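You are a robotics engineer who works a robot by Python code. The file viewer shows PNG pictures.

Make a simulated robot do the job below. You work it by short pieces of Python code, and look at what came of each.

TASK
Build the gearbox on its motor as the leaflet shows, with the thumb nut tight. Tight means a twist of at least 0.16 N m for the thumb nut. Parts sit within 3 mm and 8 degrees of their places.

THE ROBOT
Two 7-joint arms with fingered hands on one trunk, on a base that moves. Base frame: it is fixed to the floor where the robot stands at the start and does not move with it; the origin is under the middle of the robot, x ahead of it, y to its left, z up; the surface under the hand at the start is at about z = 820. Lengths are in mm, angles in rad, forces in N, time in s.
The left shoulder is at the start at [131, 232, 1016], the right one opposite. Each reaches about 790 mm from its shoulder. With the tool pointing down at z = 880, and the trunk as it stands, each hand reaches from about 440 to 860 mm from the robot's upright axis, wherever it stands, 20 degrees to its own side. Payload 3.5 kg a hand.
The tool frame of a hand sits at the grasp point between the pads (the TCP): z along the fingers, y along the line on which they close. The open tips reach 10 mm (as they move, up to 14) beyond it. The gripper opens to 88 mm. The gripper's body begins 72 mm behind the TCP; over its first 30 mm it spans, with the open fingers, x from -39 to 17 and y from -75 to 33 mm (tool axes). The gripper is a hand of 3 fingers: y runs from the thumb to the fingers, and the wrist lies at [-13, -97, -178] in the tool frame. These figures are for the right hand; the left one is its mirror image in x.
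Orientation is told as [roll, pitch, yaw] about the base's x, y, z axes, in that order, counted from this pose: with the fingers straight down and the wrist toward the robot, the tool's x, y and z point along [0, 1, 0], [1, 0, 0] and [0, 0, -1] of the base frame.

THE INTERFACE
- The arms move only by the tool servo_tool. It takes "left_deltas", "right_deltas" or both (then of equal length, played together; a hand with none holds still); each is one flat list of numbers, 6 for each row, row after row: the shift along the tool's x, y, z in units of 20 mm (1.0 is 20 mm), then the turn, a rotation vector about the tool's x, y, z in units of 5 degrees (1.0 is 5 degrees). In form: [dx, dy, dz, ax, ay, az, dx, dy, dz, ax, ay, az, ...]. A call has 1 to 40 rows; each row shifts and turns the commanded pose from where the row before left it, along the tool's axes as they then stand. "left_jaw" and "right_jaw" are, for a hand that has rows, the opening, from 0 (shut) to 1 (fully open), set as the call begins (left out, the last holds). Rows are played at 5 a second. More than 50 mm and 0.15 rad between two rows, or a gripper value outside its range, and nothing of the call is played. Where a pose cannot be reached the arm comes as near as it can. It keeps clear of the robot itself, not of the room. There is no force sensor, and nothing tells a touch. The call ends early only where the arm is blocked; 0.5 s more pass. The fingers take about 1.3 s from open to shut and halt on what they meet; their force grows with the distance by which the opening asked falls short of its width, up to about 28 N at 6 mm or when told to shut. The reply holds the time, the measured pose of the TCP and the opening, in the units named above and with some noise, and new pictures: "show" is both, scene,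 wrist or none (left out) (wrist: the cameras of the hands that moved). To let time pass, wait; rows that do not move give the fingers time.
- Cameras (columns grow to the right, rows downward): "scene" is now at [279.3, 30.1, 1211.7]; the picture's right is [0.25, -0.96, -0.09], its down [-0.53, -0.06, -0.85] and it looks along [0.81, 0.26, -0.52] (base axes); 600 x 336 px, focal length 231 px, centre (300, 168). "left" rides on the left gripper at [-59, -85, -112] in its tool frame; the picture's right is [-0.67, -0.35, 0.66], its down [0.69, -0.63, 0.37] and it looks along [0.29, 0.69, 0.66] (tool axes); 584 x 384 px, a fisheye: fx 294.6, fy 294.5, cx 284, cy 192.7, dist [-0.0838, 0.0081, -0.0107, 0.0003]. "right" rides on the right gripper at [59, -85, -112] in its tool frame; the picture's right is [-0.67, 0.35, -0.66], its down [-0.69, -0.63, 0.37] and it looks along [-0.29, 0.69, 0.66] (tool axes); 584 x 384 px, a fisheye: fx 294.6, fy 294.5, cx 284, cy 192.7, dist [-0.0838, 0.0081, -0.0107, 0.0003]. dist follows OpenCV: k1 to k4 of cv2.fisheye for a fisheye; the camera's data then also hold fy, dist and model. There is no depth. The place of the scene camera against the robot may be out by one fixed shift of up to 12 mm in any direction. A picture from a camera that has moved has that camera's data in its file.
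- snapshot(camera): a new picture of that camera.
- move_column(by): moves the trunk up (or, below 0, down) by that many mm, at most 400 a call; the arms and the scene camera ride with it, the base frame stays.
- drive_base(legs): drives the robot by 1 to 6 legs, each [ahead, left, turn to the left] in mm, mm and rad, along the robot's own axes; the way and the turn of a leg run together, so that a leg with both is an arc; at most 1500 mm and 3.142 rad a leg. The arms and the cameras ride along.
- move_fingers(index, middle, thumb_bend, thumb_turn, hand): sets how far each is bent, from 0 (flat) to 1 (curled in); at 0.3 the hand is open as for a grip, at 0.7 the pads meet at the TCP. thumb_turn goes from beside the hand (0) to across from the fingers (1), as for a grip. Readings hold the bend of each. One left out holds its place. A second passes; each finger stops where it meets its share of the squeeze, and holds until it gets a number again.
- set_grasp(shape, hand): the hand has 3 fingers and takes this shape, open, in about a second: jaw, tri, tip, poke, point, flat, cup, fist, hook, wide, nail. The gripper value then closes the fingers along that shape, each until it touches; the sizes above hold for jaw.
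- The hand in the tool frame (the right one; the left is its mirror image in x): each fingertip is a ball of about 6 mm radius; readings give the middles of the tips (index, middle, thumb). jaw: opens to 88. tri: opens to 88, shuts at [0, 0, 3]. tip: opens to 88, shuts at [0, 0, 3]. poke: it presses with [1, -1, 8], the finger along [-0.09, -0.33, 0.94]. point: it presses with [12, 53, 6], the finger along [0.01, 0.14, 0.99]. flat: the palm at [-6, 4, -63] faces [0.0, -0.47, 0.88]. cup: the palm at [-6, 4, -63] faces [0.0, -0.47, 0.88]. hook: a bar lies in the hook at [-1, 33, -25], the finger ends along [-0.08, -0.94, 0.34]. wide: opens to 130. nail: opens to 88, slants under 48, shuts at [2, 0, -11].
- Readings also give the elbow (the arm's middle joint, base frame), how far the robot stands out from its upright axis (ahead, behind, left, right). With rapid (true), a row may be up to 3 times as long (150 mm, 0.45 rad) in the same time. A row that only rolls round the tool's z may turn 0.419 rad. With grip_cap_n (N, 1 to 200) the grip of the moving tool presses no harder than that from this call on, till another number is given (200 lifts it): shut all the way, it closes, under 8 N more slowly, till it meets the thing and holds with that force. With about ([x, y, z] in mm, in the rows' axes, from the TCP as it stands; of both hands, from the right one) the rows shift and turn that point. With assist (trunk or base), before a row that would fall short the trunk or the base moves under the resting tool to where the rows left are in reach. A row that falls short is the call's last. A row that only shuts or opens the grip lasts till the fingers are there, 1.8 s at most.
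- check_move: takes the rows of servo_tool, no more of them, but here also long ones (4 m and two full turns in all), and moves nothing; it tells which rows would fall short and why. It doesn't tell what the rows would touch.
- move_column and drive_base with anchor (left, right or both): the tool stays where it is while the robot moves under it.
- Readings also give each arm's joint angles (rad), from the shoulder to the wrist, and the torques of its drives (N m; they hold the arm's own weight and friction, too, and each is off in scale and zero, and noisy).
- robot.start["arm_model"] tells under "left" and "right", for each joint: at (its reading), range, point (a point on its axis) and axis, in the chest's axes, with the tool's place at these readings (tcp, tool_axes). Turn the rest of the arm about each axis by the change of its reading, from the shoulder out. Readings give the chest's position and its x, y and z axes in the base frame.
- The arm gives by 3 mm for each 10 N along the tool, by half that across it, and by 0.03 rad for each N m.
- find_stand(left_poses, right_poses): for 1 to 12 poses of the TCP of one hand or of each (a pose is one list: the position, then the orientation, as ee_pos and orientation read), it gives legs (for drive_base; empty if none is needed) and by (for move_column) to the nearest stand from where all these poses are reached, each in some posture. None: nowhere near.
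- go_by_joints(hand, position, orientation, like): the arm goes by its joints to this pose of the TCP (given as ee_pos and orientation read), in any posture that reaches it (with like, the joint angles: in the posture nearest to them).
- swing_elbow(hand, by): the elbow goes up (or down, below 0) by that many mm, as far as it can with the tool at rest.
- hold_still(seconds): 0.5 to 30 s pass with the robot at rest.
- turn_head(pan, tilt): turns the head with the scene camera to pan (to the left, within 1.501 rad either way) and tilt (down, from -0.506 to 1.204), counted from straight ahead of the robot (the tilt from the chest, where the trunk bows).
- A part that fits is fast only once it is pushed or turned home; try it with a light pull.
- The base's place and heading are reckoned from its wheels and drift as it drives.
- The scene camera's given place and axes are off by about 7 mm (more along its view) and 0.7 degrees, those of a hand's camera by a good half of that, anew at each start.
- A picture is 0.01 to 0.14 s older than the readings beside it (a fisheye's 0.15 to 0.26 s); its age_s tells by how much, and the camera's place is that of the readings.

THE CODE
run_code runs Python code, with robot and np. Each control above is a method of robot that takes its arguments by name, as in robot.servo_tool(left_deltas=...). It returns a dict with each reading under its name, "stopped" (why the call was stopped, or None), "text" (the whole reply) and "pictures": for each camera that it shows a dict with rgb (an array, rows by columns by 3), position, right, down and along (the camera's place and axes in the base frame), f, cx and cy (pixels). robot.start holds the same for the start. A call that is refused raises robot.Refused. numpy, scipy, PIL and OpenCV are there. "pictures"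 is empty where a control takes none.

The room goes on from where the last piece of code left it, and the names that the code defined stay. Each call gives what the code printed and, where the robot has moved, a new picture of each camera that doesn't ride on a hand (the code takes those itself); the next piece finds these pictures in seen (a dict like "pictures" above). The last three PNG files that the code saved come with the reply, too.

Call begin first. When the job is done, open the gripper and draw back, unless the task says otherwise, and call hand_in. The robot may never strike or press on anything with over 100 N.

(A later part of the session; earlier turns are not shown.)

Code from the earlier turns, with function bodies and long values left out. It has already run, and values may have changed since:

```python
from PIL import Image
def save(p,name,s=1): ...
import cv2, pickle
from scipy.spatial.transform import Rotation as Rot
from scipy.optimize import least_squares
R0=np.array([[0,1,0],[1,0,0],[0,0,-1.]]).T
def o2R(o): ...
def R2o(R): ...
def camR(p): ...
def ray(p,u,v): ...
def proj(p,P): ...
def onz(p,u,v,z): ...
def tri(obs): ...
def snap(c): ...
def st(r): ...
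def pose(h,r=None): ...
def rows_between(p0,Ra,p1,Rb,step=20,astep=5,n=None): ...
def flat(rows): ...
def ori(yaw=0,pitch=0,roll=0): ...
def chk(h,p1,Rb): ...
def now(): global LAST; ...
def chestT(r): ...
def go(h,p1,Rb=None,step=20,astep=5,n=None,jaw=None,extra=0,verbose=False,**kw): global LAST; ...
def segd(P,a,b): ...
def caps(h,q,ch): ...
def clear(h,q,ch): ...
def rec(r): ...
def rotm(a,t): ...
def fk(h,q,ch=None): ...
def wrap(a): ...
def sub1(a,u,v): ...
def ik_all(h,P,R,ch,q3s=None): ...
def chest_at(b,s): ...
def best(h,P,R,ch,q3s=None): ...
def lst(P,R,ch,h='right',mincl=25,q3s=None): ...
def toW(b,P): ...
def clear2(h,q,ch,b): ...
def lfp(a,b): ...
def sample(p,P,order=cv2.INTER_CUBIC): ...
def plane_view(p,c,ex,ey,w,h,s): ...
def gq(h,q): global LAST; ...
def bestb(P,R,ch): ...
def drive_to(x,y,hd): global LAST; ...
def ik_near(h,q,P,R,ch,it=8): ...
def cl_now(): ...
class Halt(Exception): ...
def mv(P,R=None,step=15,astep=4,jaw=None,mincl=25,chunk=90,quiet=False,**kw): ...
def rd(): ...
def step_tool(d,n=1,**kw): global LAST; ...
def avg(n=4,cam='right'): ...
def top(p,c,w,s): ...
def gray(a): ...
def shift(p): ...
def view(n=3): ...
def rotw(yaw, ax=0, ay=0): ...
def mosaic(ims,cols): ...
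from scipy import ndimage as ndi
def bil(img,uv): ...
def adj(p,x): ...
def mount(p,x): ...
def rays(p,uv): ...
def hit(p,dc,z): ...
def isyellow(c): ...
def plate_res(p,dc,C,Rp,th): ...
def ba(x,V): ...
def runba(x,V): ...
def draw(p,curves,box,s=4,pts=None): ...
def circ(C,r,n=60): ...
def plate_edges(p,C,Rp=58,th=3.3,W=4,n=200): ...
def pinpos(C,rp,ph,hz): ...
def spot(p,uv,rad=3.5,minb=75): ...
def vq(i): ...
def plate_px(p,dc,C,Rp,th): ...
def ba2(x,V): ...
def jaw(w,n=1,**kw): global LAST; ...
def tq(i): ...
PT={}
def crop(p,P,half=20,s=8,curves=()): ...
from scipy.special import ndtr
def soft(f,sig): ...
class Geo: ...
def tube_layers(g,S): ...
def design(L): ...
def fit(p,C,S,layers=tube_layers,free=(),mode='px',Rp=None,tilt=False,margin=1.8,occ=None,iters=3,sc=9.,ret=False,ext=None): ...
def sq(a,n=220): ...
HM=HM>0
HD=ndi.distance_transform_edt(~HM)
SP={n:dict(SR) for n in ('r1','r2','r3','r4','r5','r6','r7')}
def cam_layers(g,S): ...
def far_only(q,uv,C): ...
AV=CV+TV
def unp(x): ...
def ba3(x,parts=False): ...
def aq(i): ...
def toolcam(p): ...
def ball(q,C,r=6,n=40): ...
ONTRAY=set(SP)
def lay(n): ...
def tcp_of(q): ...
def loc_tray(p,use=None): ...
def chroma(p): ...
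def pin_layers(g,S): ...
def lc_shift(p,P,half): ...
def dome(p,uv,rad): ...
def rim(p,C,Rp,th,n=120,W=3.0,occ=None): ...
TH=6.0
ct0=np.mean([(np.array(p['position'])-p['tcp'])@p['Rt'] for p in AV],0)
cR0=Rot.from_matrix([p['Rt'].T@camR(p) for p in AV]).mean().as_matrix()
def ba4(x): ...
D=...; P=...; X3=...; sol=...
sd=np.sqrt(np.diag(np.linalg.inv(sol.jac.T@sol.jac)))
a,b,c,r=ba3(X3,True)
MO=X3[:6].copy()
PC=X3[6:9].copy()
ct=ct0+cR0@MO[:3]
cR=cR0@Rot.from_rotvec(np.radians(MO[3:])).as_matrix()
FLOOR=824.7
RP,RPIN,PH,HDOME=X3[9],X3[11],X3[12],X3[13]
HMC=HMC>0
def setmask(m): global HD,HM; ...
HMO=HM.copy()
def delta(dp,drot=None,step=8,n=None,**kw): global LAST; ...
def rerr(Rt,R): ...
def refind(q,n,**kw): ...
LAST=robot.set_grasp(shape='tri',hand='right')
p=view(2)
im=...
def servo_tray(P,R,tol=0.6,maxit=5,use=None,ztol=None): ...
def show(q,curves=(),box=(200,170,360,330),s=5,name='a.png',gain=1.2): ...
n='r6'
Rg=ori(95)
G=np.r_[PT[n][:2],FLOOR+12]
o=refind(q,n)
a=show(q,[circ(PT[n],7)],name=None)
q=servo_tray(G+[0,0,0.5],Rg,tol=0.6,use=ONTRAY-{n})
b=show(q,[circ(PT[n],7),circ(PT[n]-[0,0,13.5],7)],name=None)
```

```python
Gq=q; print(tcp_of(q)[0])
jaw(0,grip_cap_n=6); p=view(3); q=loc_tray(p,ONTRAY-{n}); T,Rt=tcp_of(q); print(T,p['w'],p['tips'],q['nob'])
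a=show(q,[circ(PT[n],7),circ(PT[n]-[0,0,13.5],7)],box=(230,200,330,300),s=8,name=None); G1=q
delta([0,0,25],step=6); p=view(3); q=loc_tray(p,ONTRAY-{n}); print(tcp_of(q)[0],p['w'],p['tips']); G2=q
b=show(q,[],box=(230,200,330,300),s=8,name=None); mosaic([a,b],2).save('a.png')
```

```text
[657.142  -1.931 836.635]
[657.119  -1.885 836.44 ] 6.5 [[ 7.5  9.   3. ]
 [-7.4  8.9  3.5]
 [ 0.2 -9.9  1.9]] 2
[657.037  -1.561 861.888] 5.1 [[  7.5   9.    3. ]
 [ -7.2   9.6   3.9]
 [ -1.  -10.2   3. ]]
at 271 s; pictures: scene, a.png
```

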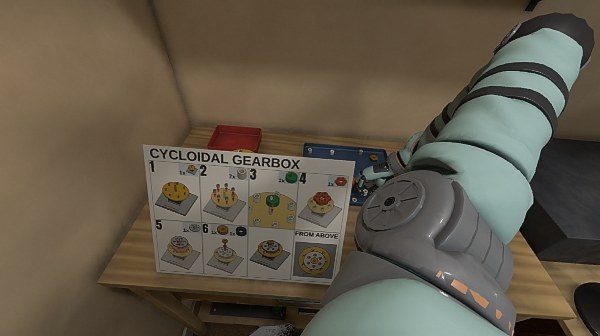

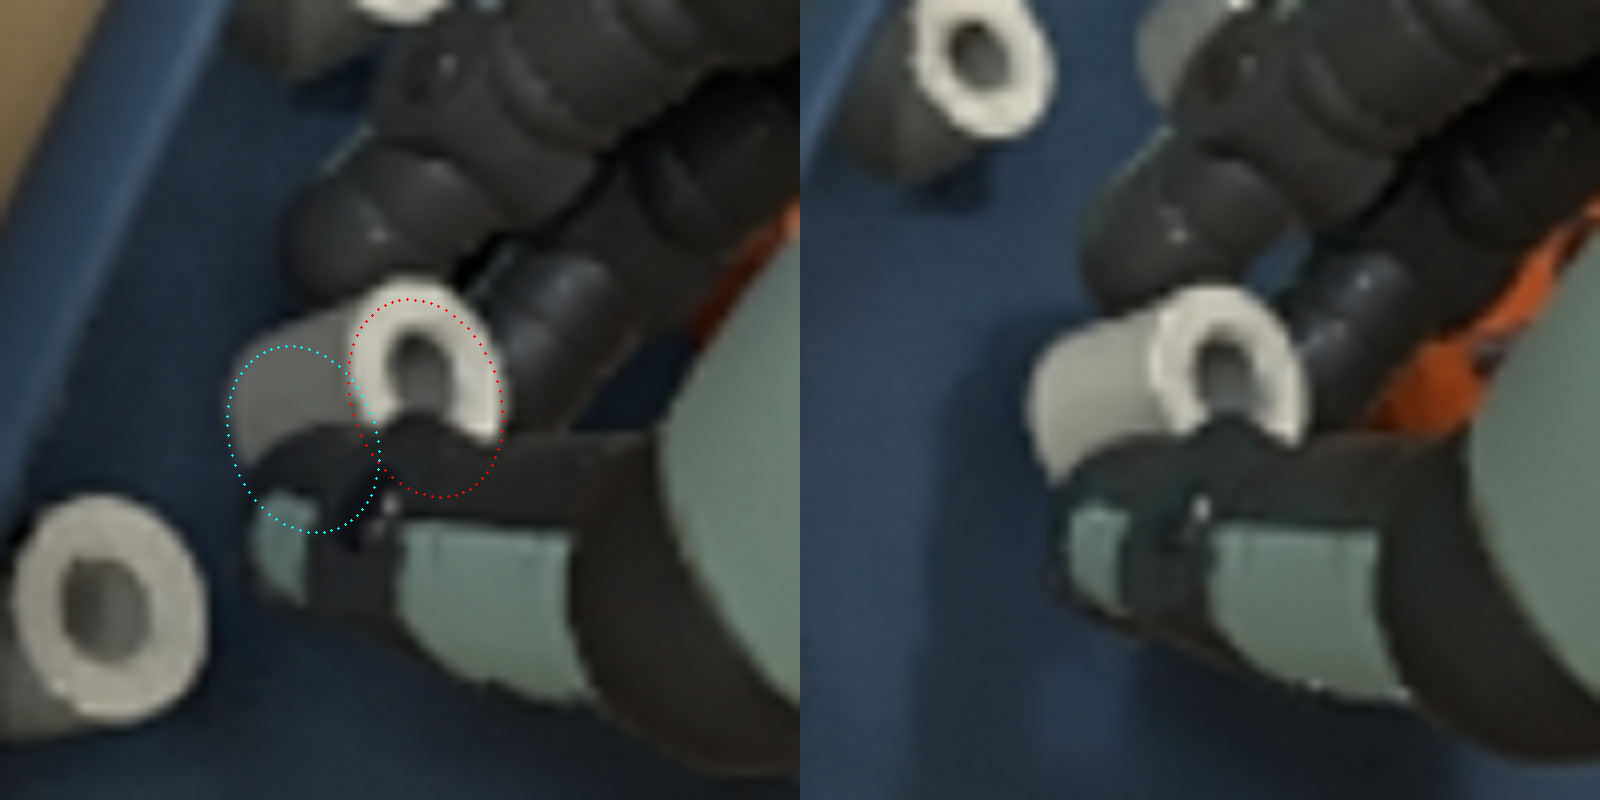

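```python
def handcam(p):
    q=dict(p); q['position']=R0@ct; q['right'],q['down'],q['along']=(R0@cR).T; return q
def h2w(q,Ph):
    T,Rt=tcp_of(q); return T+np.asarray(Ph)@(Rt@R0.T).T
def w2h(q,Pw):
    T,Rt=tcp_of(q); return (np.asarray(Pw)-T)@(Rt@R0.T)
def polym(pts):
    m=np.zeros((384,584),np.uint8); cv2.fillPoly(m,[np.round(np.array(pts)).astype(np.int32)],1); return m>0
THUMB=polym([(256,262),(263,253),(271,250),(277,250),(281,248),(287,250),(292,252),(315,252),(315,300),(256,300)])
SR=dict(r=6.95,H=13.5,rb=3.15,ch=0.85,sig=0.65)
h0=w2h(G1,PT[n]); print(h0); ims=[]
for g in (G1,G2):
    hc=handcam(g)
    o=fit(hc,h0+[1,0,0],SR,mode='xy',occ=THUMB); o2=fit(hc,o['C'],SR,mode='xy',occ=THUMB,tilt=True,ret=True); o3=fit(hc,o2['C'],SR,mode='xyz',Rp=o2['R'],occ=THUMB)
    print(o['C'],o['rms'],'| tilt',o2['C'],o2['R'][:,2],o2['rms'],'bottom',o2['C']-13.5*o2['R'][:,2],'| xyz',o3['C']); ims+=[sq(o2['img'],350),sq(o2['syn'],350)]
mosaic(ims,4).save('a.png')
```

```text
[-0.028 -0.03   1.72 ]
[1.295 0.592 1.72 ] 6.3370112019912135 | tilt [1.369 0.584 1.72 ] [ 0.023 -0.004  1.   ] 6.055077370314683 bottom [  1.056   0.633 -11.776] | xyz [0.793 0.942 2.423]
[1.052 0.416 1.72 ] 7.931294039562721 | tilt [1.077 0.32  1.72 ] [ 0.001 -0.021  1.   ] 7.674809233588207 bottom [  1.061   0.599 -11.777] | xyz [1.035 0.344 1.772]
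at 271 s; pictures: a.png
```

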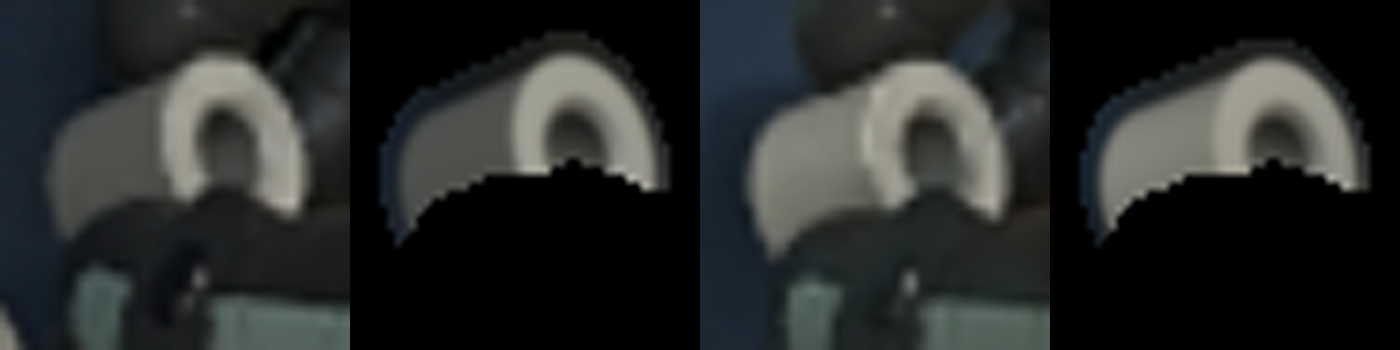

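```python
HB=o2['C']-13.5*o2['R'][:,2]; HT=o2['C'].copy()
FILLED=set(); ONTRAY.discard('r6')
PINS=pinpos(PC,RPIN,PH,0); DPL=np.zeros(6)
HMH=HMC|polym([(255,245),(262,236),(285,230),(297,245),(295,262),(258,262)])
def loc_plate(p,d0=None,W=3.0,passes=2,dbg=False,rollers=True):
    global DPL
    q0=mount(p,MO); d=np.zeros(6) if d0 is None else np.array(d0)
    for ps in range(passes):
        q=adj(q0,d); e=rim(q,PC,RP,TH,occ=HM,W=W if ps==0 else 2.0,n=100); dc=rays(q,e); P3=[];uvs=[];sg=[]
        for k in range(7):
            if k in FILLED:
                if not rollers: continue
                Pk=PINS[k]+[0,0,13.5]; u,v=proj(q,Pk)
                if not(14<u<570 and 14<v<370) or HD[int(v),int(u)]<13: continue
                o=fit(q,Pk,SR,occ=HM,iters=2)
                if o and o['rms']<14 and np.linalg.norm(o['uv']-[u,v])<4: P3.append(Pk); uvs.append(o['uv']); sg.append(0.4)
            else:
                Pk=PINS[k]+[0,0,HDOME]; uv=proj(q,Pk)
                if not(10<uv[0]<574 and 10<uv[1]<374) or HD[int(uv[1]),int(uv[0])]<8: continue
                s=dome(p,uv,4.2*295/np.linalg.norm(Pk-q['position']))
                if s is not None and np.linalg.norm(s-uv)<4: P3.append(Pk); uvs.append(s); sg.append(0.18)
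        P3=np.array(P3).reshape(-1,3); uvs=np.array(uvs).reshape(-1,2); sg=np.array(sg)
        def f(d):
            k=adj(q0,d); return np.r_[plate_px(k,dc,PC,RP,0)/0.3,((proj(k,P3)-uvs)/sg[:,None]).ravel(),d/np.array([4,4,1.0,.12,.12,1.0])]
        s=least_squares(f,d,loss='cauchy',f_scale=1.5); d=s.x
    q=adj(q0,d); q['d']=d; q['nrim']=len(e); q['nob']=len(P3); q['err']=float(np.median(np.abs(s.fun[:len(e)]))*0.3) if len(e) else 9; q['perr']=np.abs(proj(q,P3)-uvs).max() if len(P3) else 9; q['rimpts']=e; DPL=d
    return q
setmask(HMH)
k=2; Rk=ori(108)
mv([670,60,990],ori(105),step=20); mv([680,300,990],Rk,step=20); mv(PINS[k]+[0,0,85],Rk); mv(PINS[k]+[0,0,45],Rk)
p=view(3); q=loc_plate(p); print(q['d'],q['nrim'],q['nob'],q['err'],q['perr'])
def inhand(p,S=SR,occ=THUMB,**kw):
    o=fit(handcam(p),HT,S,mode='xy',occ=occ,tilt=True,**kw); return o['C'],o['C']-S['H']*o['R'][:,2],o['R'][:,2],o['rms']
print(inhand(p))
im=draw(q,[circ(PC,RP,150),PINS+[0,0,HDOME],h2w(q,circ(HT,7)),h2w(q,circ(HB,7))],(100,110,340,350),4,q['rimpts']); Image.fromarray(im).save('a.png')
```

```text
at [669.4  62.  988.4] err [-0.6  2.  -1.6] [ 0.18 -0.01  0.14] q [ 0.65  2.28 -1.54  1.83 -0.19  0.9   0.93] cl (110, 'fing') s 281.0
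at [678.3 298.3 989.2] err [-1.7 -1.7 -0.8] [ 0.51 -0.08 -0.17] q [ 0.71  1.71 -0.91  1.58 -1.11  0.92  1.96] cl (108, 'cam') s 281.0
at [667.1 399.4 979.8] err [ 0.1 -0.7  1.1] [ 0.33  0.11 -0.17] q [ 0.97  1.4  -0.99  1.35 -1.4   1.04  2.12] cl (67, 'upper') s 281.0
at [668.7 399.8 938. ] err [ 1.7 -0.3 -0.7] [-0.13 -0.34 -0.17] q [ 0.92  1.34 -1.    1.31 -1.4   0.97  2.1 ] cl (51, 'upper') s 281.0
[-1.124  0.279 -0.459  0.074  0.028  0.037] 49 6 0.07823230302146562 0.188296224023361
(array([0.936, 0.538, 1.72 ]), array([  0.69 ,   0.516, -11.778]), array([0.018, 0.002, 1.   ]), np.float64(9.12234245118608))
at 282 s; pictures: scene, a.png
```

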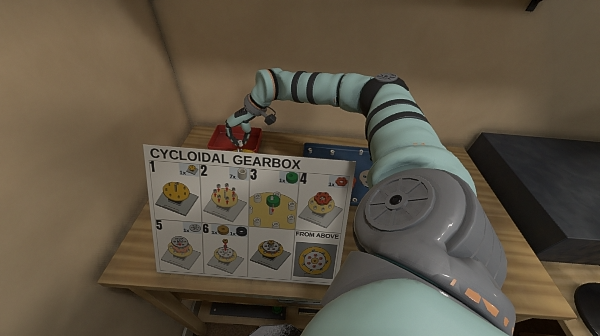

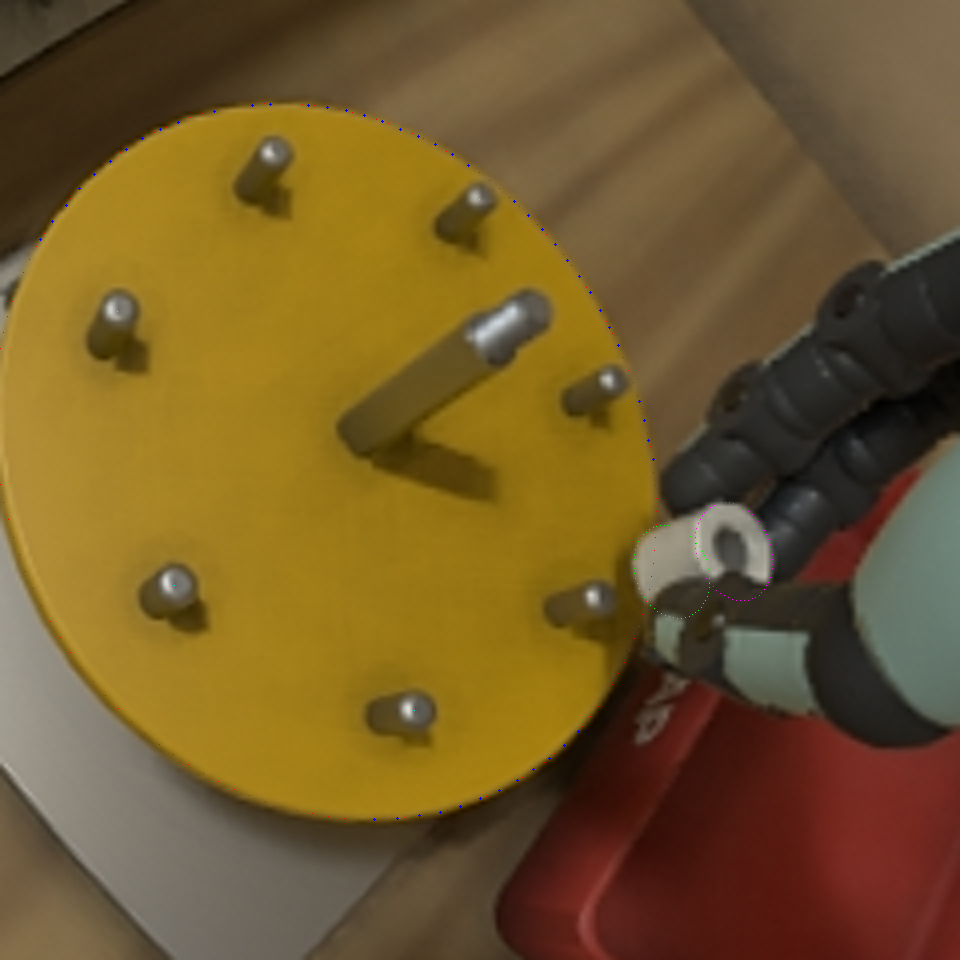

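```python
def elbow_up(by):
    global LAST
    LAST=robot.swing_elbow(hand='right',by=by); print('elbow',LAST['right_elbow'],np.round(LAST['right_joint angles'],2),cl_now(),LAST['right_ee_pos'])
elbow_up(50)
def servo_part(Hb,target,R,tol=0.35,ztol=0.7,maxit=8,loc=None,rtol=0.6,gain=0.85,upd=None):
    """bring the hand-frame point Hb to target (plate map frame)"""
    for i in range(maxit+1):
        p=view(2); q=(loc or loc_plate)(p); T,Rt=tcp_of(q)
        if upd: Hb=upd(p)
        e=np.array(target)-h2w(q,Hb); r=rerr(Rt,R)
        print('  e',np.round(e,2),'r',np.round(r,2),q['nrim'],q['nob'],round(q['err'],2),round(q['perr'],2),np.round(q['d'][:3],1))
        if q['nrim']<15 or q['err']>0.35: raise Halt('plate not located')
        if (np.linalg.norm(e[:2])<tol and abs(e[2])<ztol and np.linalg.norm(r)<rtol*1.5) or i==maxit: q['e']=e; return q
        g=np.array([gain,gain,gain if abs(e[2])>ztol*0.6 else 0])
        delta(e*g,r*0.8 if np.linalg.norm(r)>rtol else None)
p=view(3); HT,HB,ax_,rms=inhand(p); print(HT,HB,ax_)
q=servo_part(HB,PINS[k]+[0,0,20],Rk,tol=0.8,ztol=1.5)
q=servo_part(HB,PINS[k]+[0,0,15],Rk)
print(inhand(q),cl_now())
show(q,[PINS+[0,0,HDOME],circ(PINS[k],3,20),h2w(q,circ(HT,7)),h2w(q,circ(HB,7))],box=(225,205,315,295),s=9);
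```

```text
elbow [605.8, 66.1, 1231.6] [ 1.27  1.4  -1.57  1.32 -0.97  0.76  1.99] (85, 'upper') [667.2, 399.3, 938.2]
[0.935 0.78  1.72 ] [  0.691   0.748 -11.778] [0.018 0.002 1.   ]
  e [  1.06   0.45 -11.23] r [0.1  0.23 0.19] 51 6 0.01 0.2 [-0.7 -1.7 -0.4]
  e [-0.61  0.71 -2.49] r [0.05 0.27 0.23] 47 6 0.09 0.27 [-0.4 -1.5 -0.9]
  e [ 0.18 -0.23 -0.03] r [0.08 0.32 0.25] 47 6 0.09 0.52 [ 0.1  0.1 -1.7]
  e [ 0.16 -0.24 -5.05] r [0.08 0.32 0.25] 47 6 0.09 0.5 [ 0.1  0.1 -1.7]
  e [-0.37  0.23 -0.82] r [-0.01  0.29  0.24] 49 6 0.07 0.61 [-0.6 -0.5 -0.4]
  e [-0.04 -0.62  0.09] r [0.03 0.27 0.2 ] 44 6 0.09 0.64 [-1.5 -0.4 -0.8]
  e [-0.07 -0.6   0.13] r [0.04 0.32 0.23] 45 6 0.09 0.55 [-1.6 -0.3 -0.8]
  e [-0.57  0.01  0.12] r [0.05 0.24 0.15] 47 6 0.08 0.75 [-0.4 -1.   0.5]
  e [ 0.22 -0.04  0.02] r [0.07 0.23 0.19] 47 6 0.09 0.49 [ 0.1  0.5 -0.9]
(array([1.005, 0.774, 1.72 ]), array([  0.686,   0.726, -11.776]), array([0.024, 0.004, 1.   ]), np.float64(8.9450081289784)) (76, 'upper')
at 292 s; pictures: scene, a.png
```

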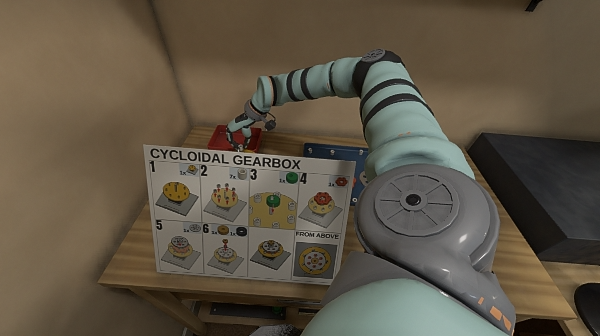

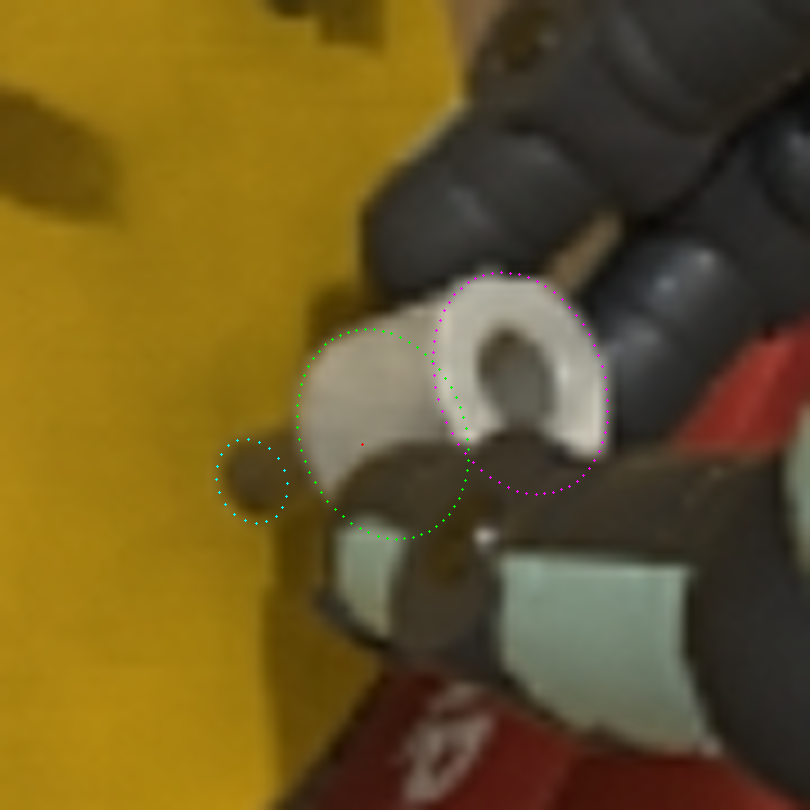

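```python
def descend(Hb,target,steps,loc=None,watch=None,corr=0.6):
    q=None
    for dz in steps:
        if q is None: exy=np.zeros(2)
        delta([exy[0]*corr,exy[1]*corr,-dz],step=1.5)
        p=view(2); q=(loc or loc_plate)(p); e=np.array(target)-h2w(q,Hb); exy=np.clip(e[:2],-1,1); s=''
        if watch:
            t,b,ax_,rms=watch(p); s='inhand %s %s rms %.0f'%(np.round(t-HT,2),np.round(b-HB,2),rms)
        print('  left',np.round(e,2),s,'tq',np.round(LAST['right_joint torques'],1)[[1,3,4,5]],q['nrim'],q['nob'])
        if watch and np.linalg.norm(t-HT)>1.3: print('shifted'); break
        if e[2]>-1.0: break
    q['e']=e; return q
q=descend(HB,PINS[k],[2.5,2,2,3,3],watch=inhand)
show(q,[circ(PINS[k],3,20),h2w(q,circ(HT,7)),h2w(q,circ(HB,7))],box=(225,205,315,295),s=9);
```

```text
left [  0.15  -0.53 -12.96] inhand [ 0.75 -0.46  0.  ] [-0.37  0.22  0.08] rms 8 tq [ 7.6 -0.7  0.1 -0.1] 48 6
  left [  0.46  -0.19 -10.58] inhand [-0.15 -0.06  0.  ] [-0.77  0.03  0.03] rms 8 tq [ 7.1 -0.4  0.3 -0.2] 49 6
  left [ 0.08  0.48 -8.64] inhand [-0.29  0.03  0.  ] [-0.55  0.34  0.01] rms 7 tq [ 8.  -0.9  0.1 -0. ] 53 6
  left [ 0.47  0.5  -5.92] inhand [-0.58  0.08  0.  ] [-0.69  0.11  0.  ] rms 7 tq [ 7.7 -0.7  0.2 -0.1] 50 6
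  left [ 0.03  0.24 -2.33] inhand [-1.    0.34  0.  ] [-0.43  0.26  0.  ] rms 7 tq [ 8.  -0.9  0.2 -0.2] 51 6
at 298 s; pictures: scene, a.png
```

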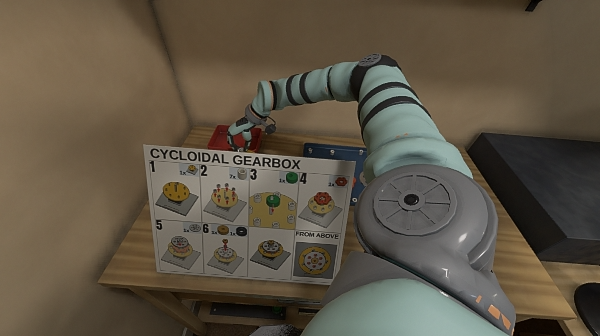

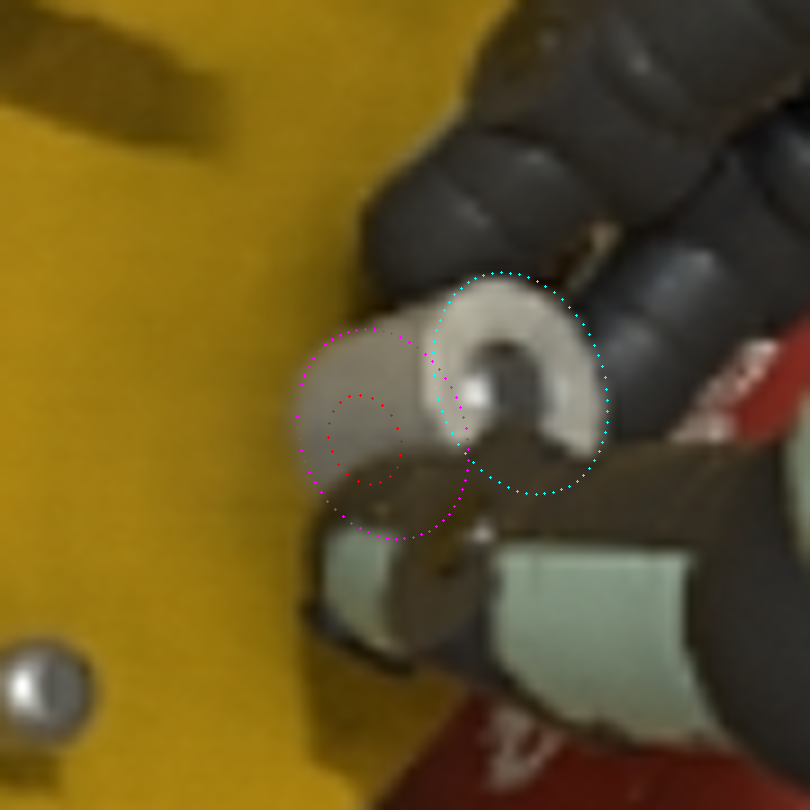

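```python
delta([0,0,-1.2]); jaw(22,n=3); delta([0,0,20],step=5); delta([0,0,25]); FILLED.add(k)
setmask(HMC); p=view(3); q=loc_plate(p,rollers=False)
def check_roller(q,k,verbose=True):
    o=fit(q,PINS[k]+[0,0,13.5],SR,mode=[[0,0,1.]],occ=HM); o2=fit(q,PINS[k]+[0,0,13.5],SR,mode='xy',occ=HM,free=('H',))
    if verbose: print('roller',k,'top z',np.round(o['C'][2]-PC[2],2),'rms %.1f'%o['rms'],'| xy',np.round(o2['C']-PINS[k],2),'H',round(float(o2['S']['H']),1),'rms %.1f'%o2['rms'])
    return o
check_roller(q,k)
show(q,[circ(PINS[k],7),circ(PINS[k]+[0,0,13.5],7)],box=(195,215,295,305),s=9);
```

```text
roller 2 top z 15.02 rms 7.9 | xy [ 0.46  0.94 13.5 ] H 13.2 rms 7.7
at 304 s; pictures: scene, a.png
```

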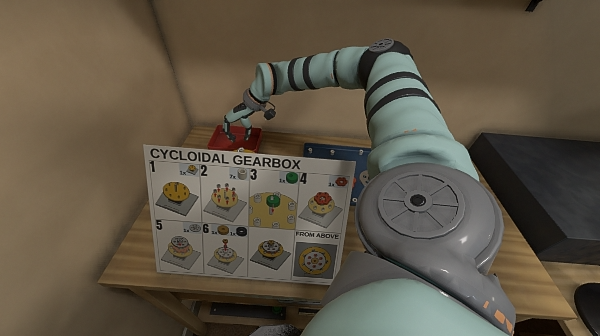

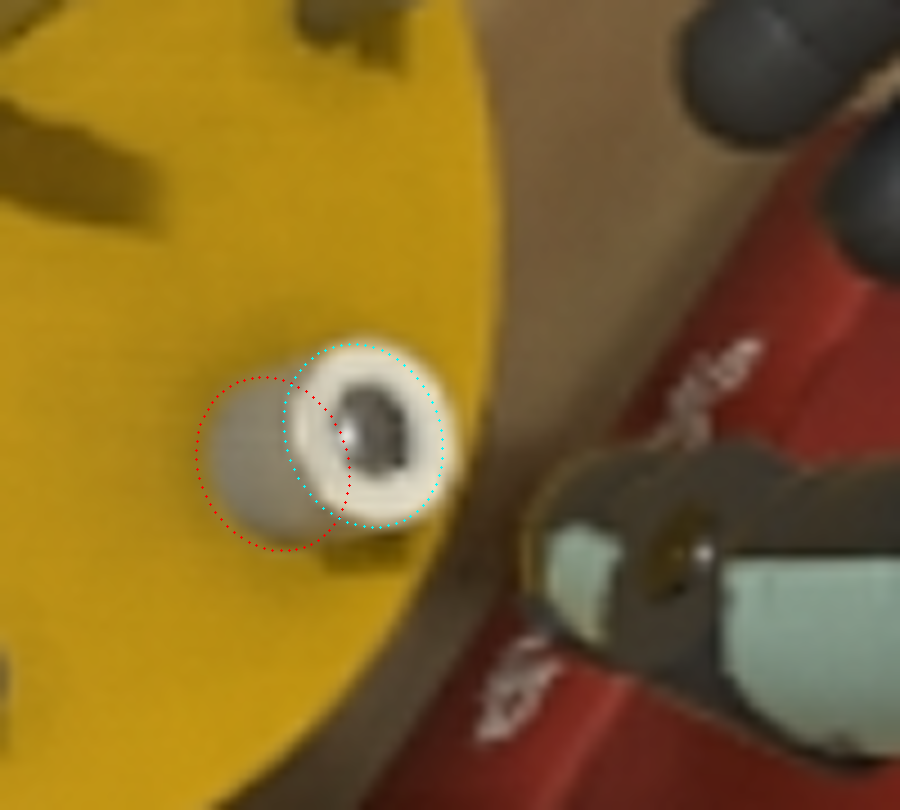

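```python
V1=q; VS=[q]
for P,R in [(PINS[k]+ori(115)@np.array([-60,60,-75]),ori(115)),(PINS[k]+[20,-150,50],ori(100))]:
    p0,_=pose('right',LAST); mv([p0[0],p0[1],max(p0[2],975)],R); mv([P[0],P[1],max(P[2],975)],R); mv(P,R)
    p=view(3); q=loc_plate(p,rollers=False); VS.append(q); print(q['d'],q['nrim'],q['nob'],q['err'],q['perr'])
ob=[]; ims=[]
for q in VS:
    o=fit(q,PINS[k]+[0,0,14],SR,occ=HM); ob.append((q,*o['uv'])); ims.append(crop(q,PINS[k]+[0,0,7],24,9,[circ(PINS[k],7,30),circ(PINS[k]+[0,0,13.5],7,30)]))
X,e=tri(ob); print(X-PINS[k],e); mosaic(ims,3).save('a.png')
```

```text
at [668.7 401.4 975.2] err [0.1 0.3 0.2] [-0.22  0.21 -0.06] q [ 1.32  1.4  -1.54  1.26 -0.99  0.98  1.81] cl (90, 'upper') s 281.0
at [695.8 478.9 976.7] err [-0.2 -1.   1.7] [0.13 0.13 0.51] q [ 1.38  1.03 -1.52  0.62 -1.    1.26  1.56] cl (62, 'upper') s 281.0
at [694.2 479.8 967.3] err [-1.8 -0.1 -1.4] [ 0.08  0.23 -0.06] q [ 1.36  1.01 -1.52  0.61 -0.99  1.24  1.56] cl (58, 'upper') s 281.0
[ 0.627  0.108 -1.111  0.082 -0.     0.16 ] 51 6 0.078355418902039 0.4436415800143152
at [694.2 479.8 974.4] err [-0.1  0.2 -0.6] [-0.21 -0.15 -0.25] q [ 1.39  1.15 -1.58  0.92 -1.04  0.92  2.07] cl (77, 'upper') s 281.0
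at [685.2 249.8 973.3] err [-1.8 -0.3 -1.7] [ 0.4   0.07 -0.13] q [ 1.14  1.88 -1.57  1.71 -0.82  0.66  1.92] cl (87, 'cam') s 281.0
at [688.2 249.5 945.3] err [ 1.2 -0.6  1.6] [-0.11 -0.02 -0.13] q [ 1.09  1.82 -1.58  1.67 -0.75  0.61  1.86] cl (89, 'cam') s 281.0
[ 0.188 -0.59   2.353 -0.202  0.123 -0.04 ] 59 4 0.10207899463326293 0.3826800740192766
[ 0.349  0.611 14.345] [array([ 0.3, -0.1]), array([-0.1,  0. ]), array([-0.1,  0. ])]
at 315 s; pictures: scene, a.png
```

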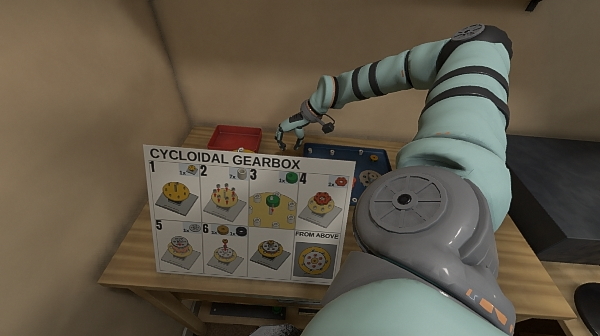

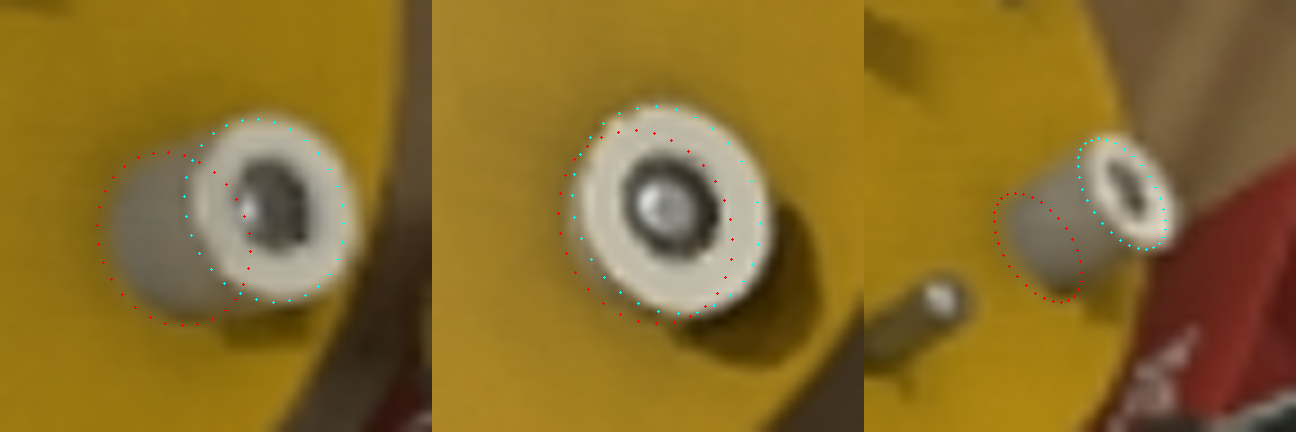

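```python
RT={2:X.copy()}
mv([690,110,900],ori(100)); mv([680,95,875],ori(100))
p=view(3); q=loc_tray(p); print(q['position'],q['nob'],q['err'])
im=np.clip(top(q,[650,25,838.2],150,7)*1.5,0,255).astype(np.uint8).copy()
for n in ('r4','r5','r7'):
    d=PT[n]-[650,25,0]; cv2.circle(im,(int(525-d[1]*7),int(525-d[0]*7)),49,(255,0,0),1); cv2.circle(im,(int(525-d[1]*7),int(525-d[0]*7)),7*13,(0,255,0),1)
Image.fromarray(im).save('a.png')
```

```text
at [690.  108.8 899. ] err [ 0.  -1.2 -1. ] [0.   0.   0.38] q [ 0.85  1.98 -1.75  1.7  -0.1   0.65  1.02] cl (120, 'cam') s 281.0
at [679.8  96.9 874.5] err [-0.2  1.9 -0.5] [-0.02  0.11 -0.02] q [ 0.83  1.96 -1.8   1.72  0.06  0.61  0.86] cl (116, 'fing') s 281.0
[630.697  -3.221 993.587] 5 0.09000325941596543
at 320 s; pictures: scene, a.png
```

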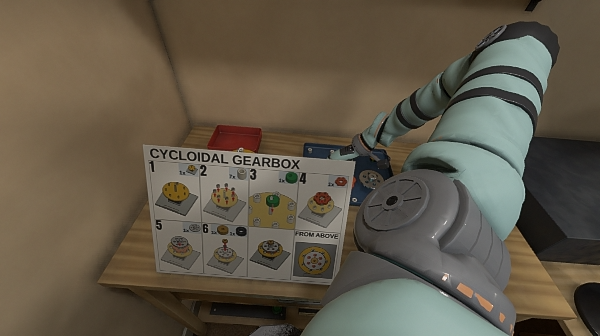

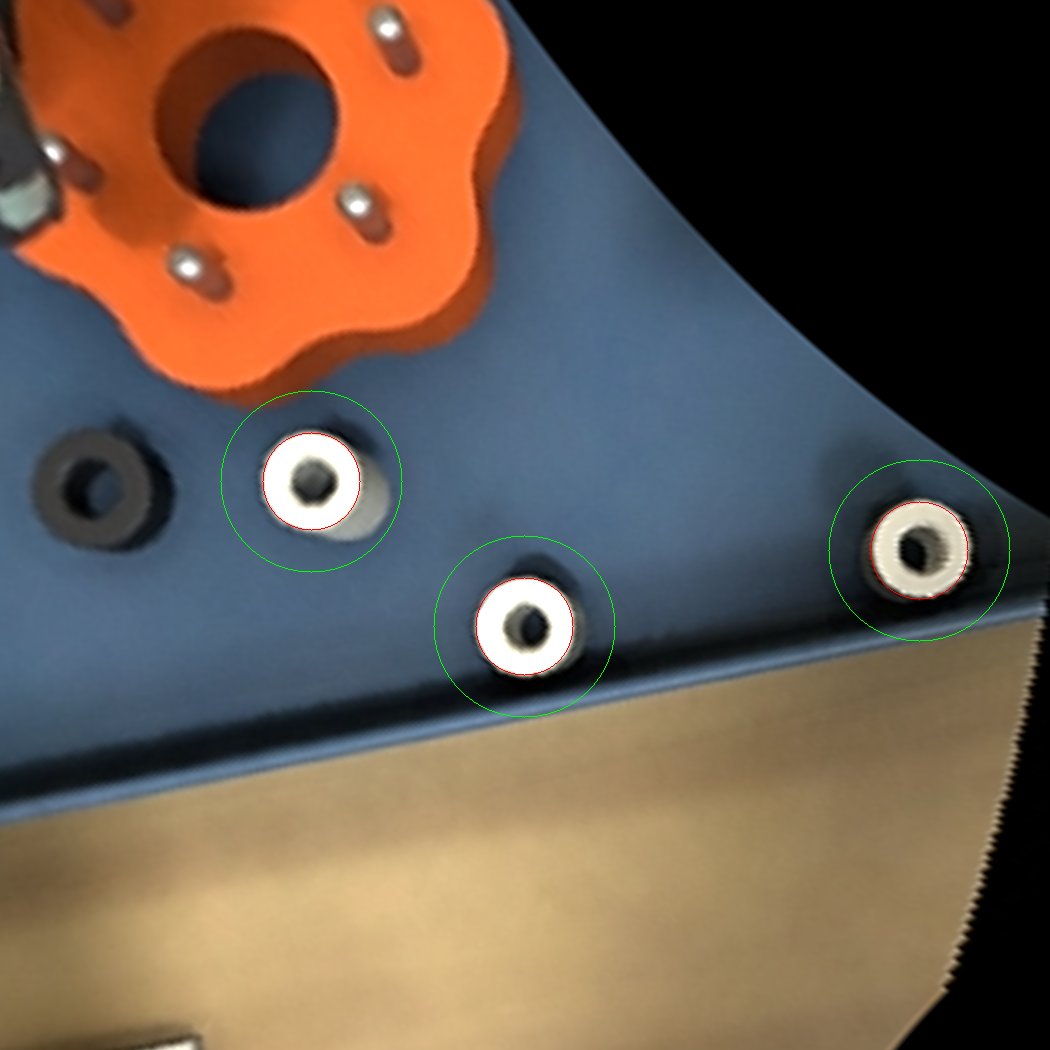

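```python
def hole_layers(g,S):
    r,H=S['r'],S['H']; f=g.fdisc(0,r)
    return [(None,g.lin(0,r*1.5,deg=2)),(g.S(f),g.ring(0)),(g.S(np.maximum(f,g.fdisc(-H,r))),g.lin(-H,r))],f
SHOLE=dict(r=5.6,H=3.0,sig=0.65)
def hexpos(C,r,ph): a=np.radians(ph+60*np.arange(6)); return np.array(C)+np.stack([r*np.cos(a),r*np.sin(a),0*a],1)
g0=hexpos([747.5,-23.5,830],24.5,25); OH=[]
for j in range(6):
    ob=[]
    for i in (3,4,5,8,9):
        q=aq(12+i); u,v=proj(q,g0[j])
        if HD[int(v),int(u)]<10 or v>368: continue
        o=fit(q,g0[j],SHOLE,hole_layers,margin=2.0,iters=4)
        if o and o['rms']<7: ob.append((q,*o['uv']))
    X,e=tri(ob); OH.append(X); print(j,X,len(ob),np.abs(e).max())
OH=np.array(OH); OC=OH.mean(0); print(OC,np.linalg.norm((OH-OC)[:,:2],axis=1),np.degrees(np.arctan2((OH-OC)[:,1],(OH-OC)[:,0]))%60)
o=fit(aq(12+3),OH[2],SHOLE,hole_layers,free=('r','H'),margin=2); print(o['S'])
def hub_layers(g,S):
    L,f=tube_layers(g,S); return L,f
ob=[]
for i in (3,4,5,9):
    o=fit(aq(12+i),OC+[0,0,13],dict(r=12.5,H=12,rb=4.2,ch=0,sig=.65),iters=4); ob.append((aq(12+i),*o['uv']))
X,e=tri(ob); print('hub top',X,X-OC,e)
o=fit(aq(12+4),X,dict(r=12.5,H=X[2]-OC[2],rb=4.2,ch=0,sig=.65),free=('r','rb'),ret=True); print(o['S'])
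mosaic([crop(aq(12+i),OC,60,4,[circ(X,12.5),circ(OC,40,120)]+[circ(h,5.6,20) for h in OH]) for i in (3,4,9)],3).save('a.png')
```

```text
0 [769.14  -15.069 830.513] 4 0.3
1 [749.641  -0.401 830.842] 4 0.2
2 [727.032  -9.868 830.778] 4 0.3
3 [723.977 -34.075 830.884] 3 0.2
4 [743.502 -49.045 831.521] 5 0.3
5 [766.031 -39.515 831.255] 5 0.3
[746.554 -24.662 830.966] [24.539 24.457 24.494 24.46  24.573 24.494] [23.012 22.749 22.844 22.633 22.866 22.672]
{'r': np.float64(5.669744849586786), 'H': np.float64(6.533470514507654), 'sig': 0.65}
hub top [746.632 -24.48  842.534] [ 0.078  0.183 11.569] [array([-0. , -0.1]), array([-0.,  0.]), array([0.3, 0.3]), array([-0.2, -0.1])]
{'r': np.float64(12.722420856026218), 'H': np.float64(11.568583245967261), 'rb': np.float64(4.26358384535742), 'ch': 0, 'sig': 0.65}
at 320 s; pictures: a.png
```

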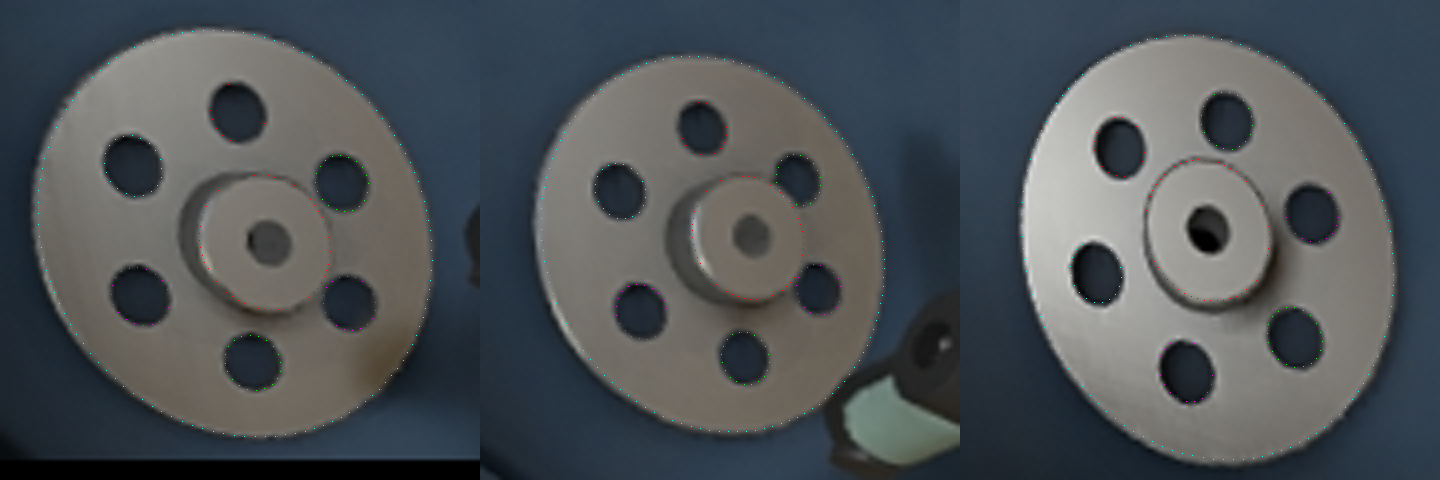

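```python
for j in range(6): PT['h%d'%j]=hexpos(OC,24.5,22.8)[j]; SP['h%d'%j]=dict(r=5.65,H=6,sig=.65); ONTRAY.add('h%d'%j)
def lay(n): return cam_layers if n=='cam' else hole_layers if n[0]=='h' else tube_layers
def loc_tray(p,use=None):
    q=mount(p,MO); ob={}
    for n in (ONTRAY if use is None else use):
        u,v=proj(q,PT[n])
        if not(14<u<570 and 14<v<370) or np.hypot(u-284,v-192)>268 or HD[int(v),int(u)]<11: continue
        o=fit(q,PT[n],SP[n],lay(n),occ=HM,iters=2)
        if o and o['rms']<12 and np.linalg.norm(o['uv']-[u,v])<6: ob[n]=o['uv']
    if not ob: q['nob']=0; q['err']=0; q['ob']={}; return q
    Pn=np.array([PT[n] for n in ob]); uv=np.array(list(ob.values())); sg=np.array([0.25 if n[0]=='h' else 0.15 for n in ob])
    s=least_squares(lambda d:np.r_[((proj(adj(q,d),Pn)-uv)/sg[:,None]).ravel(),d/np.array([.8,.8,.7,.12,.12,.15])],np.zeros(6),loss='cauchy',f_scale=2.5)
    q=adj(q,s.x); q['nob']=len(ob); e=np.linalg.norm(proj(q,Pn)-uv,axis=1); q['err']=e.max(); q['ob']=dict(zip(ob,np.round(e,2))); return q
def servo_tray(P,R,tol=0.6,maxit=5,use=None,ztol=None):
    for i in range(maxit+1):
        p=view(2); q=loc_tray(p,use); T,Rt=tcp_of(q); e=np.array(P)-T; r=rerr(Rt,R)
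        if (np.linalg.norm(e[:2])<tol and abs(e[2])<(ztol or tol)) or i==maxit:
            print('  servo',i,np.round(e,2),np.round(r,2),q['nob'],round(q.get('err',0),2)); return q
        delta(e*0.9,r*0.8 if np.linalg.norm(r)>0.5 else None)
def hover_roller(n,yaw,off=(0,0),w=23):
    global G,Rg
    Rg=ori(yaw); setmask(HMO|HMC); G=np.r_[PT[n][:2]+off,FLOOR+12]
    mv(G+[0,0,45],Rg,jaw=w/88,quiet=True); p=view(2); q=loc_tray(p); o=refind(q,n)
    print(n,'found',np.round(o['C']-PT[n],2),'rms %.1f'%o['rms'],q['ob'])
    if o['rms']>12 or np.linalg.norm(o['C']-PT[n])>1.5: show(q,[circ(PT[n],7)],(100,100,400,384),3); raise Halt('roller not as mapped')
    q=servo_tray(G+[0,0,17],Rg,tol=0.6,ztol=1.5); return q
def grab_roller(n):
    global HT,HB,G1
    q=servo_tray(G+[0,0,0.5],Rg,tol=0.7,ztol=0.8,use=ONTRAY-{n},maxit=4); a=show(q,[circ(PT[n],7)],box=(220,190,340,310),s=4,name=None)
    jaw(0,grip_cap_n=6); ONTRAY.discard(n); p=view(3); q=loc_tray(p); G1=q
    HT=np.array([1,0.5,w2h(q,PT[n])[2]]); t,b,ax_,rms=inhand(p); print('  on floor',np.round(t,2),np.round(ax_,3),'rms %.0f'%rms,'w',p['w'],q['nob'])
    delta([0,0,25],step=6); p=view(3); HT=t; HT,HB,ax_,rms=inhand(p); print('  lifted  ',np.round(HT,2),np.round(HB,2),np.round(ax_,3),'rms %.0f'%rms,'w',p['w'])
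    b=show(handcam(p),[circ(HT,7,30),circ(HB,7,30)],box=(220,190,340,310),s=4,name=None); mosaic([a,b],2).save('a.png')
    if rms>13 or np.hypot(*ax_[:2])>0.09: raise Halt('roller badly held')
mv([665,10,880],ori(92))
q=hover_roller('r7',90,off=(2.1,0.4),w=22); grab_roller('r7')
```

```text
at [664.8   9.  881.2] err [-0.2 -1.   1.2] [0.4  0.01 0.02] q [ 0.77  2.09 -1.99  1.78  0.38  0.71  0.48] cl (146, 'fing') s 282.0
r7 found [0.08 0.07 0.  ] rms 8.7 {'r7': np.float64(0.14), 'nut': np.float64(0.06), 'cam': np.float64(0.04), 'r5': np.float64(0.15), 'h0': np.float64(2.67), 'h5': np.float64(0.13), 'h4': np.float64(0.18), 'r3': np.float64(0.11)}
  servo 2 [ 0.57  0.04 -0.12] [-0.03 -0.11  0.24] 6 4.9
  servo 2 [-0.47 -0.02 -0.51] [ 0.04 -0.19  0.29] 6 1.02
  on floor [0.8  2.   0.41] [0.016 0.088 0.996] rms 6 w 1.5 6
  lifted   [-0.16  2.11  0.41] [  1.76   1.42 -12.93] [-0.142  0.051  0.989] rms 15 w 1.5
Traceback (most recent call last):
  File "code74", line 37, in <module>
    q=hover_roller('r7',90,off=(2.1,0.4),w=22); grab_roller('r7')
                                                ~~~~~~~~~~~^^^^^^
  File "code74", line 35, in grab_roller
    if rms>13 or np.hypot(*ax_[:2])>0.09: raise Halt('roller badly held')
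                                          ^^^^^^^^^^^^^^^^^^^^^^^^^^^^^^^
Halt: roller badly held
at 333 s; pictures: scene, a.png
```

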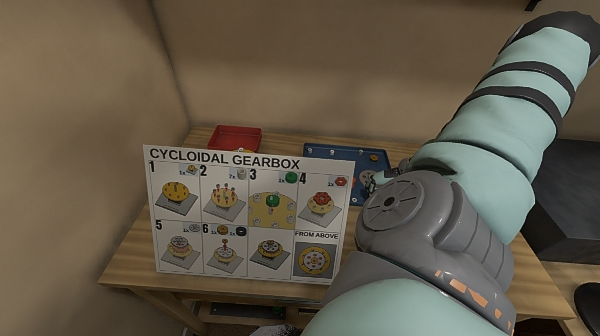

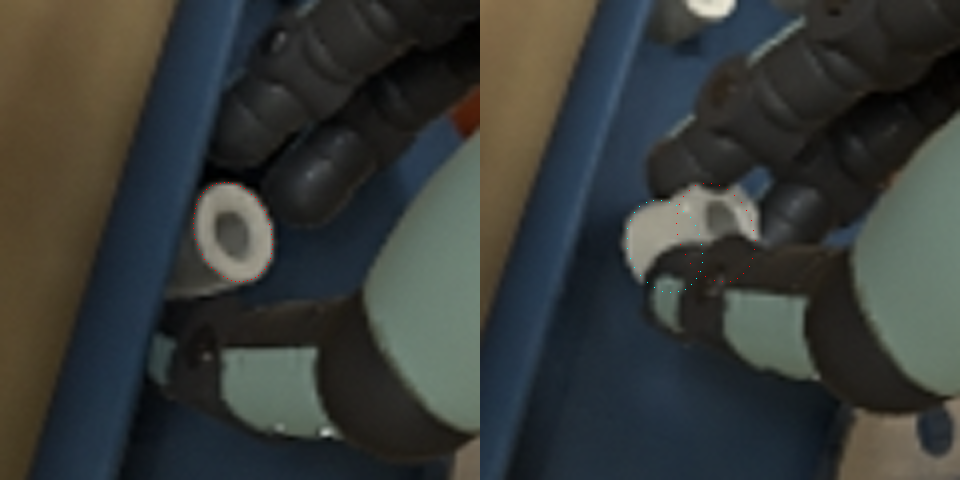

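```python
p=view(4); print(p['tips'],p['w'],LAST['right_bend'],G1['tips'])
mosaic([show(handcam(k),[],box=(235,205,325,295),s=8,name=None,gain=1.3) for k in (G1,p)],2).save('a.png')
```

```text
[[ 8.3  6.9  3.7]
 [-8.2  5.5  3.1]
 [-0.2 -7.6  2.1]] 1.5 [0.67, 0.7, 0.68, 1.0] [[  9.4   8.    5.3]
 [ -7.4   5.2   2.9]
 [ -0.6 -11.1   3.2]]
at 333 s; pictures: scene, a.png
```

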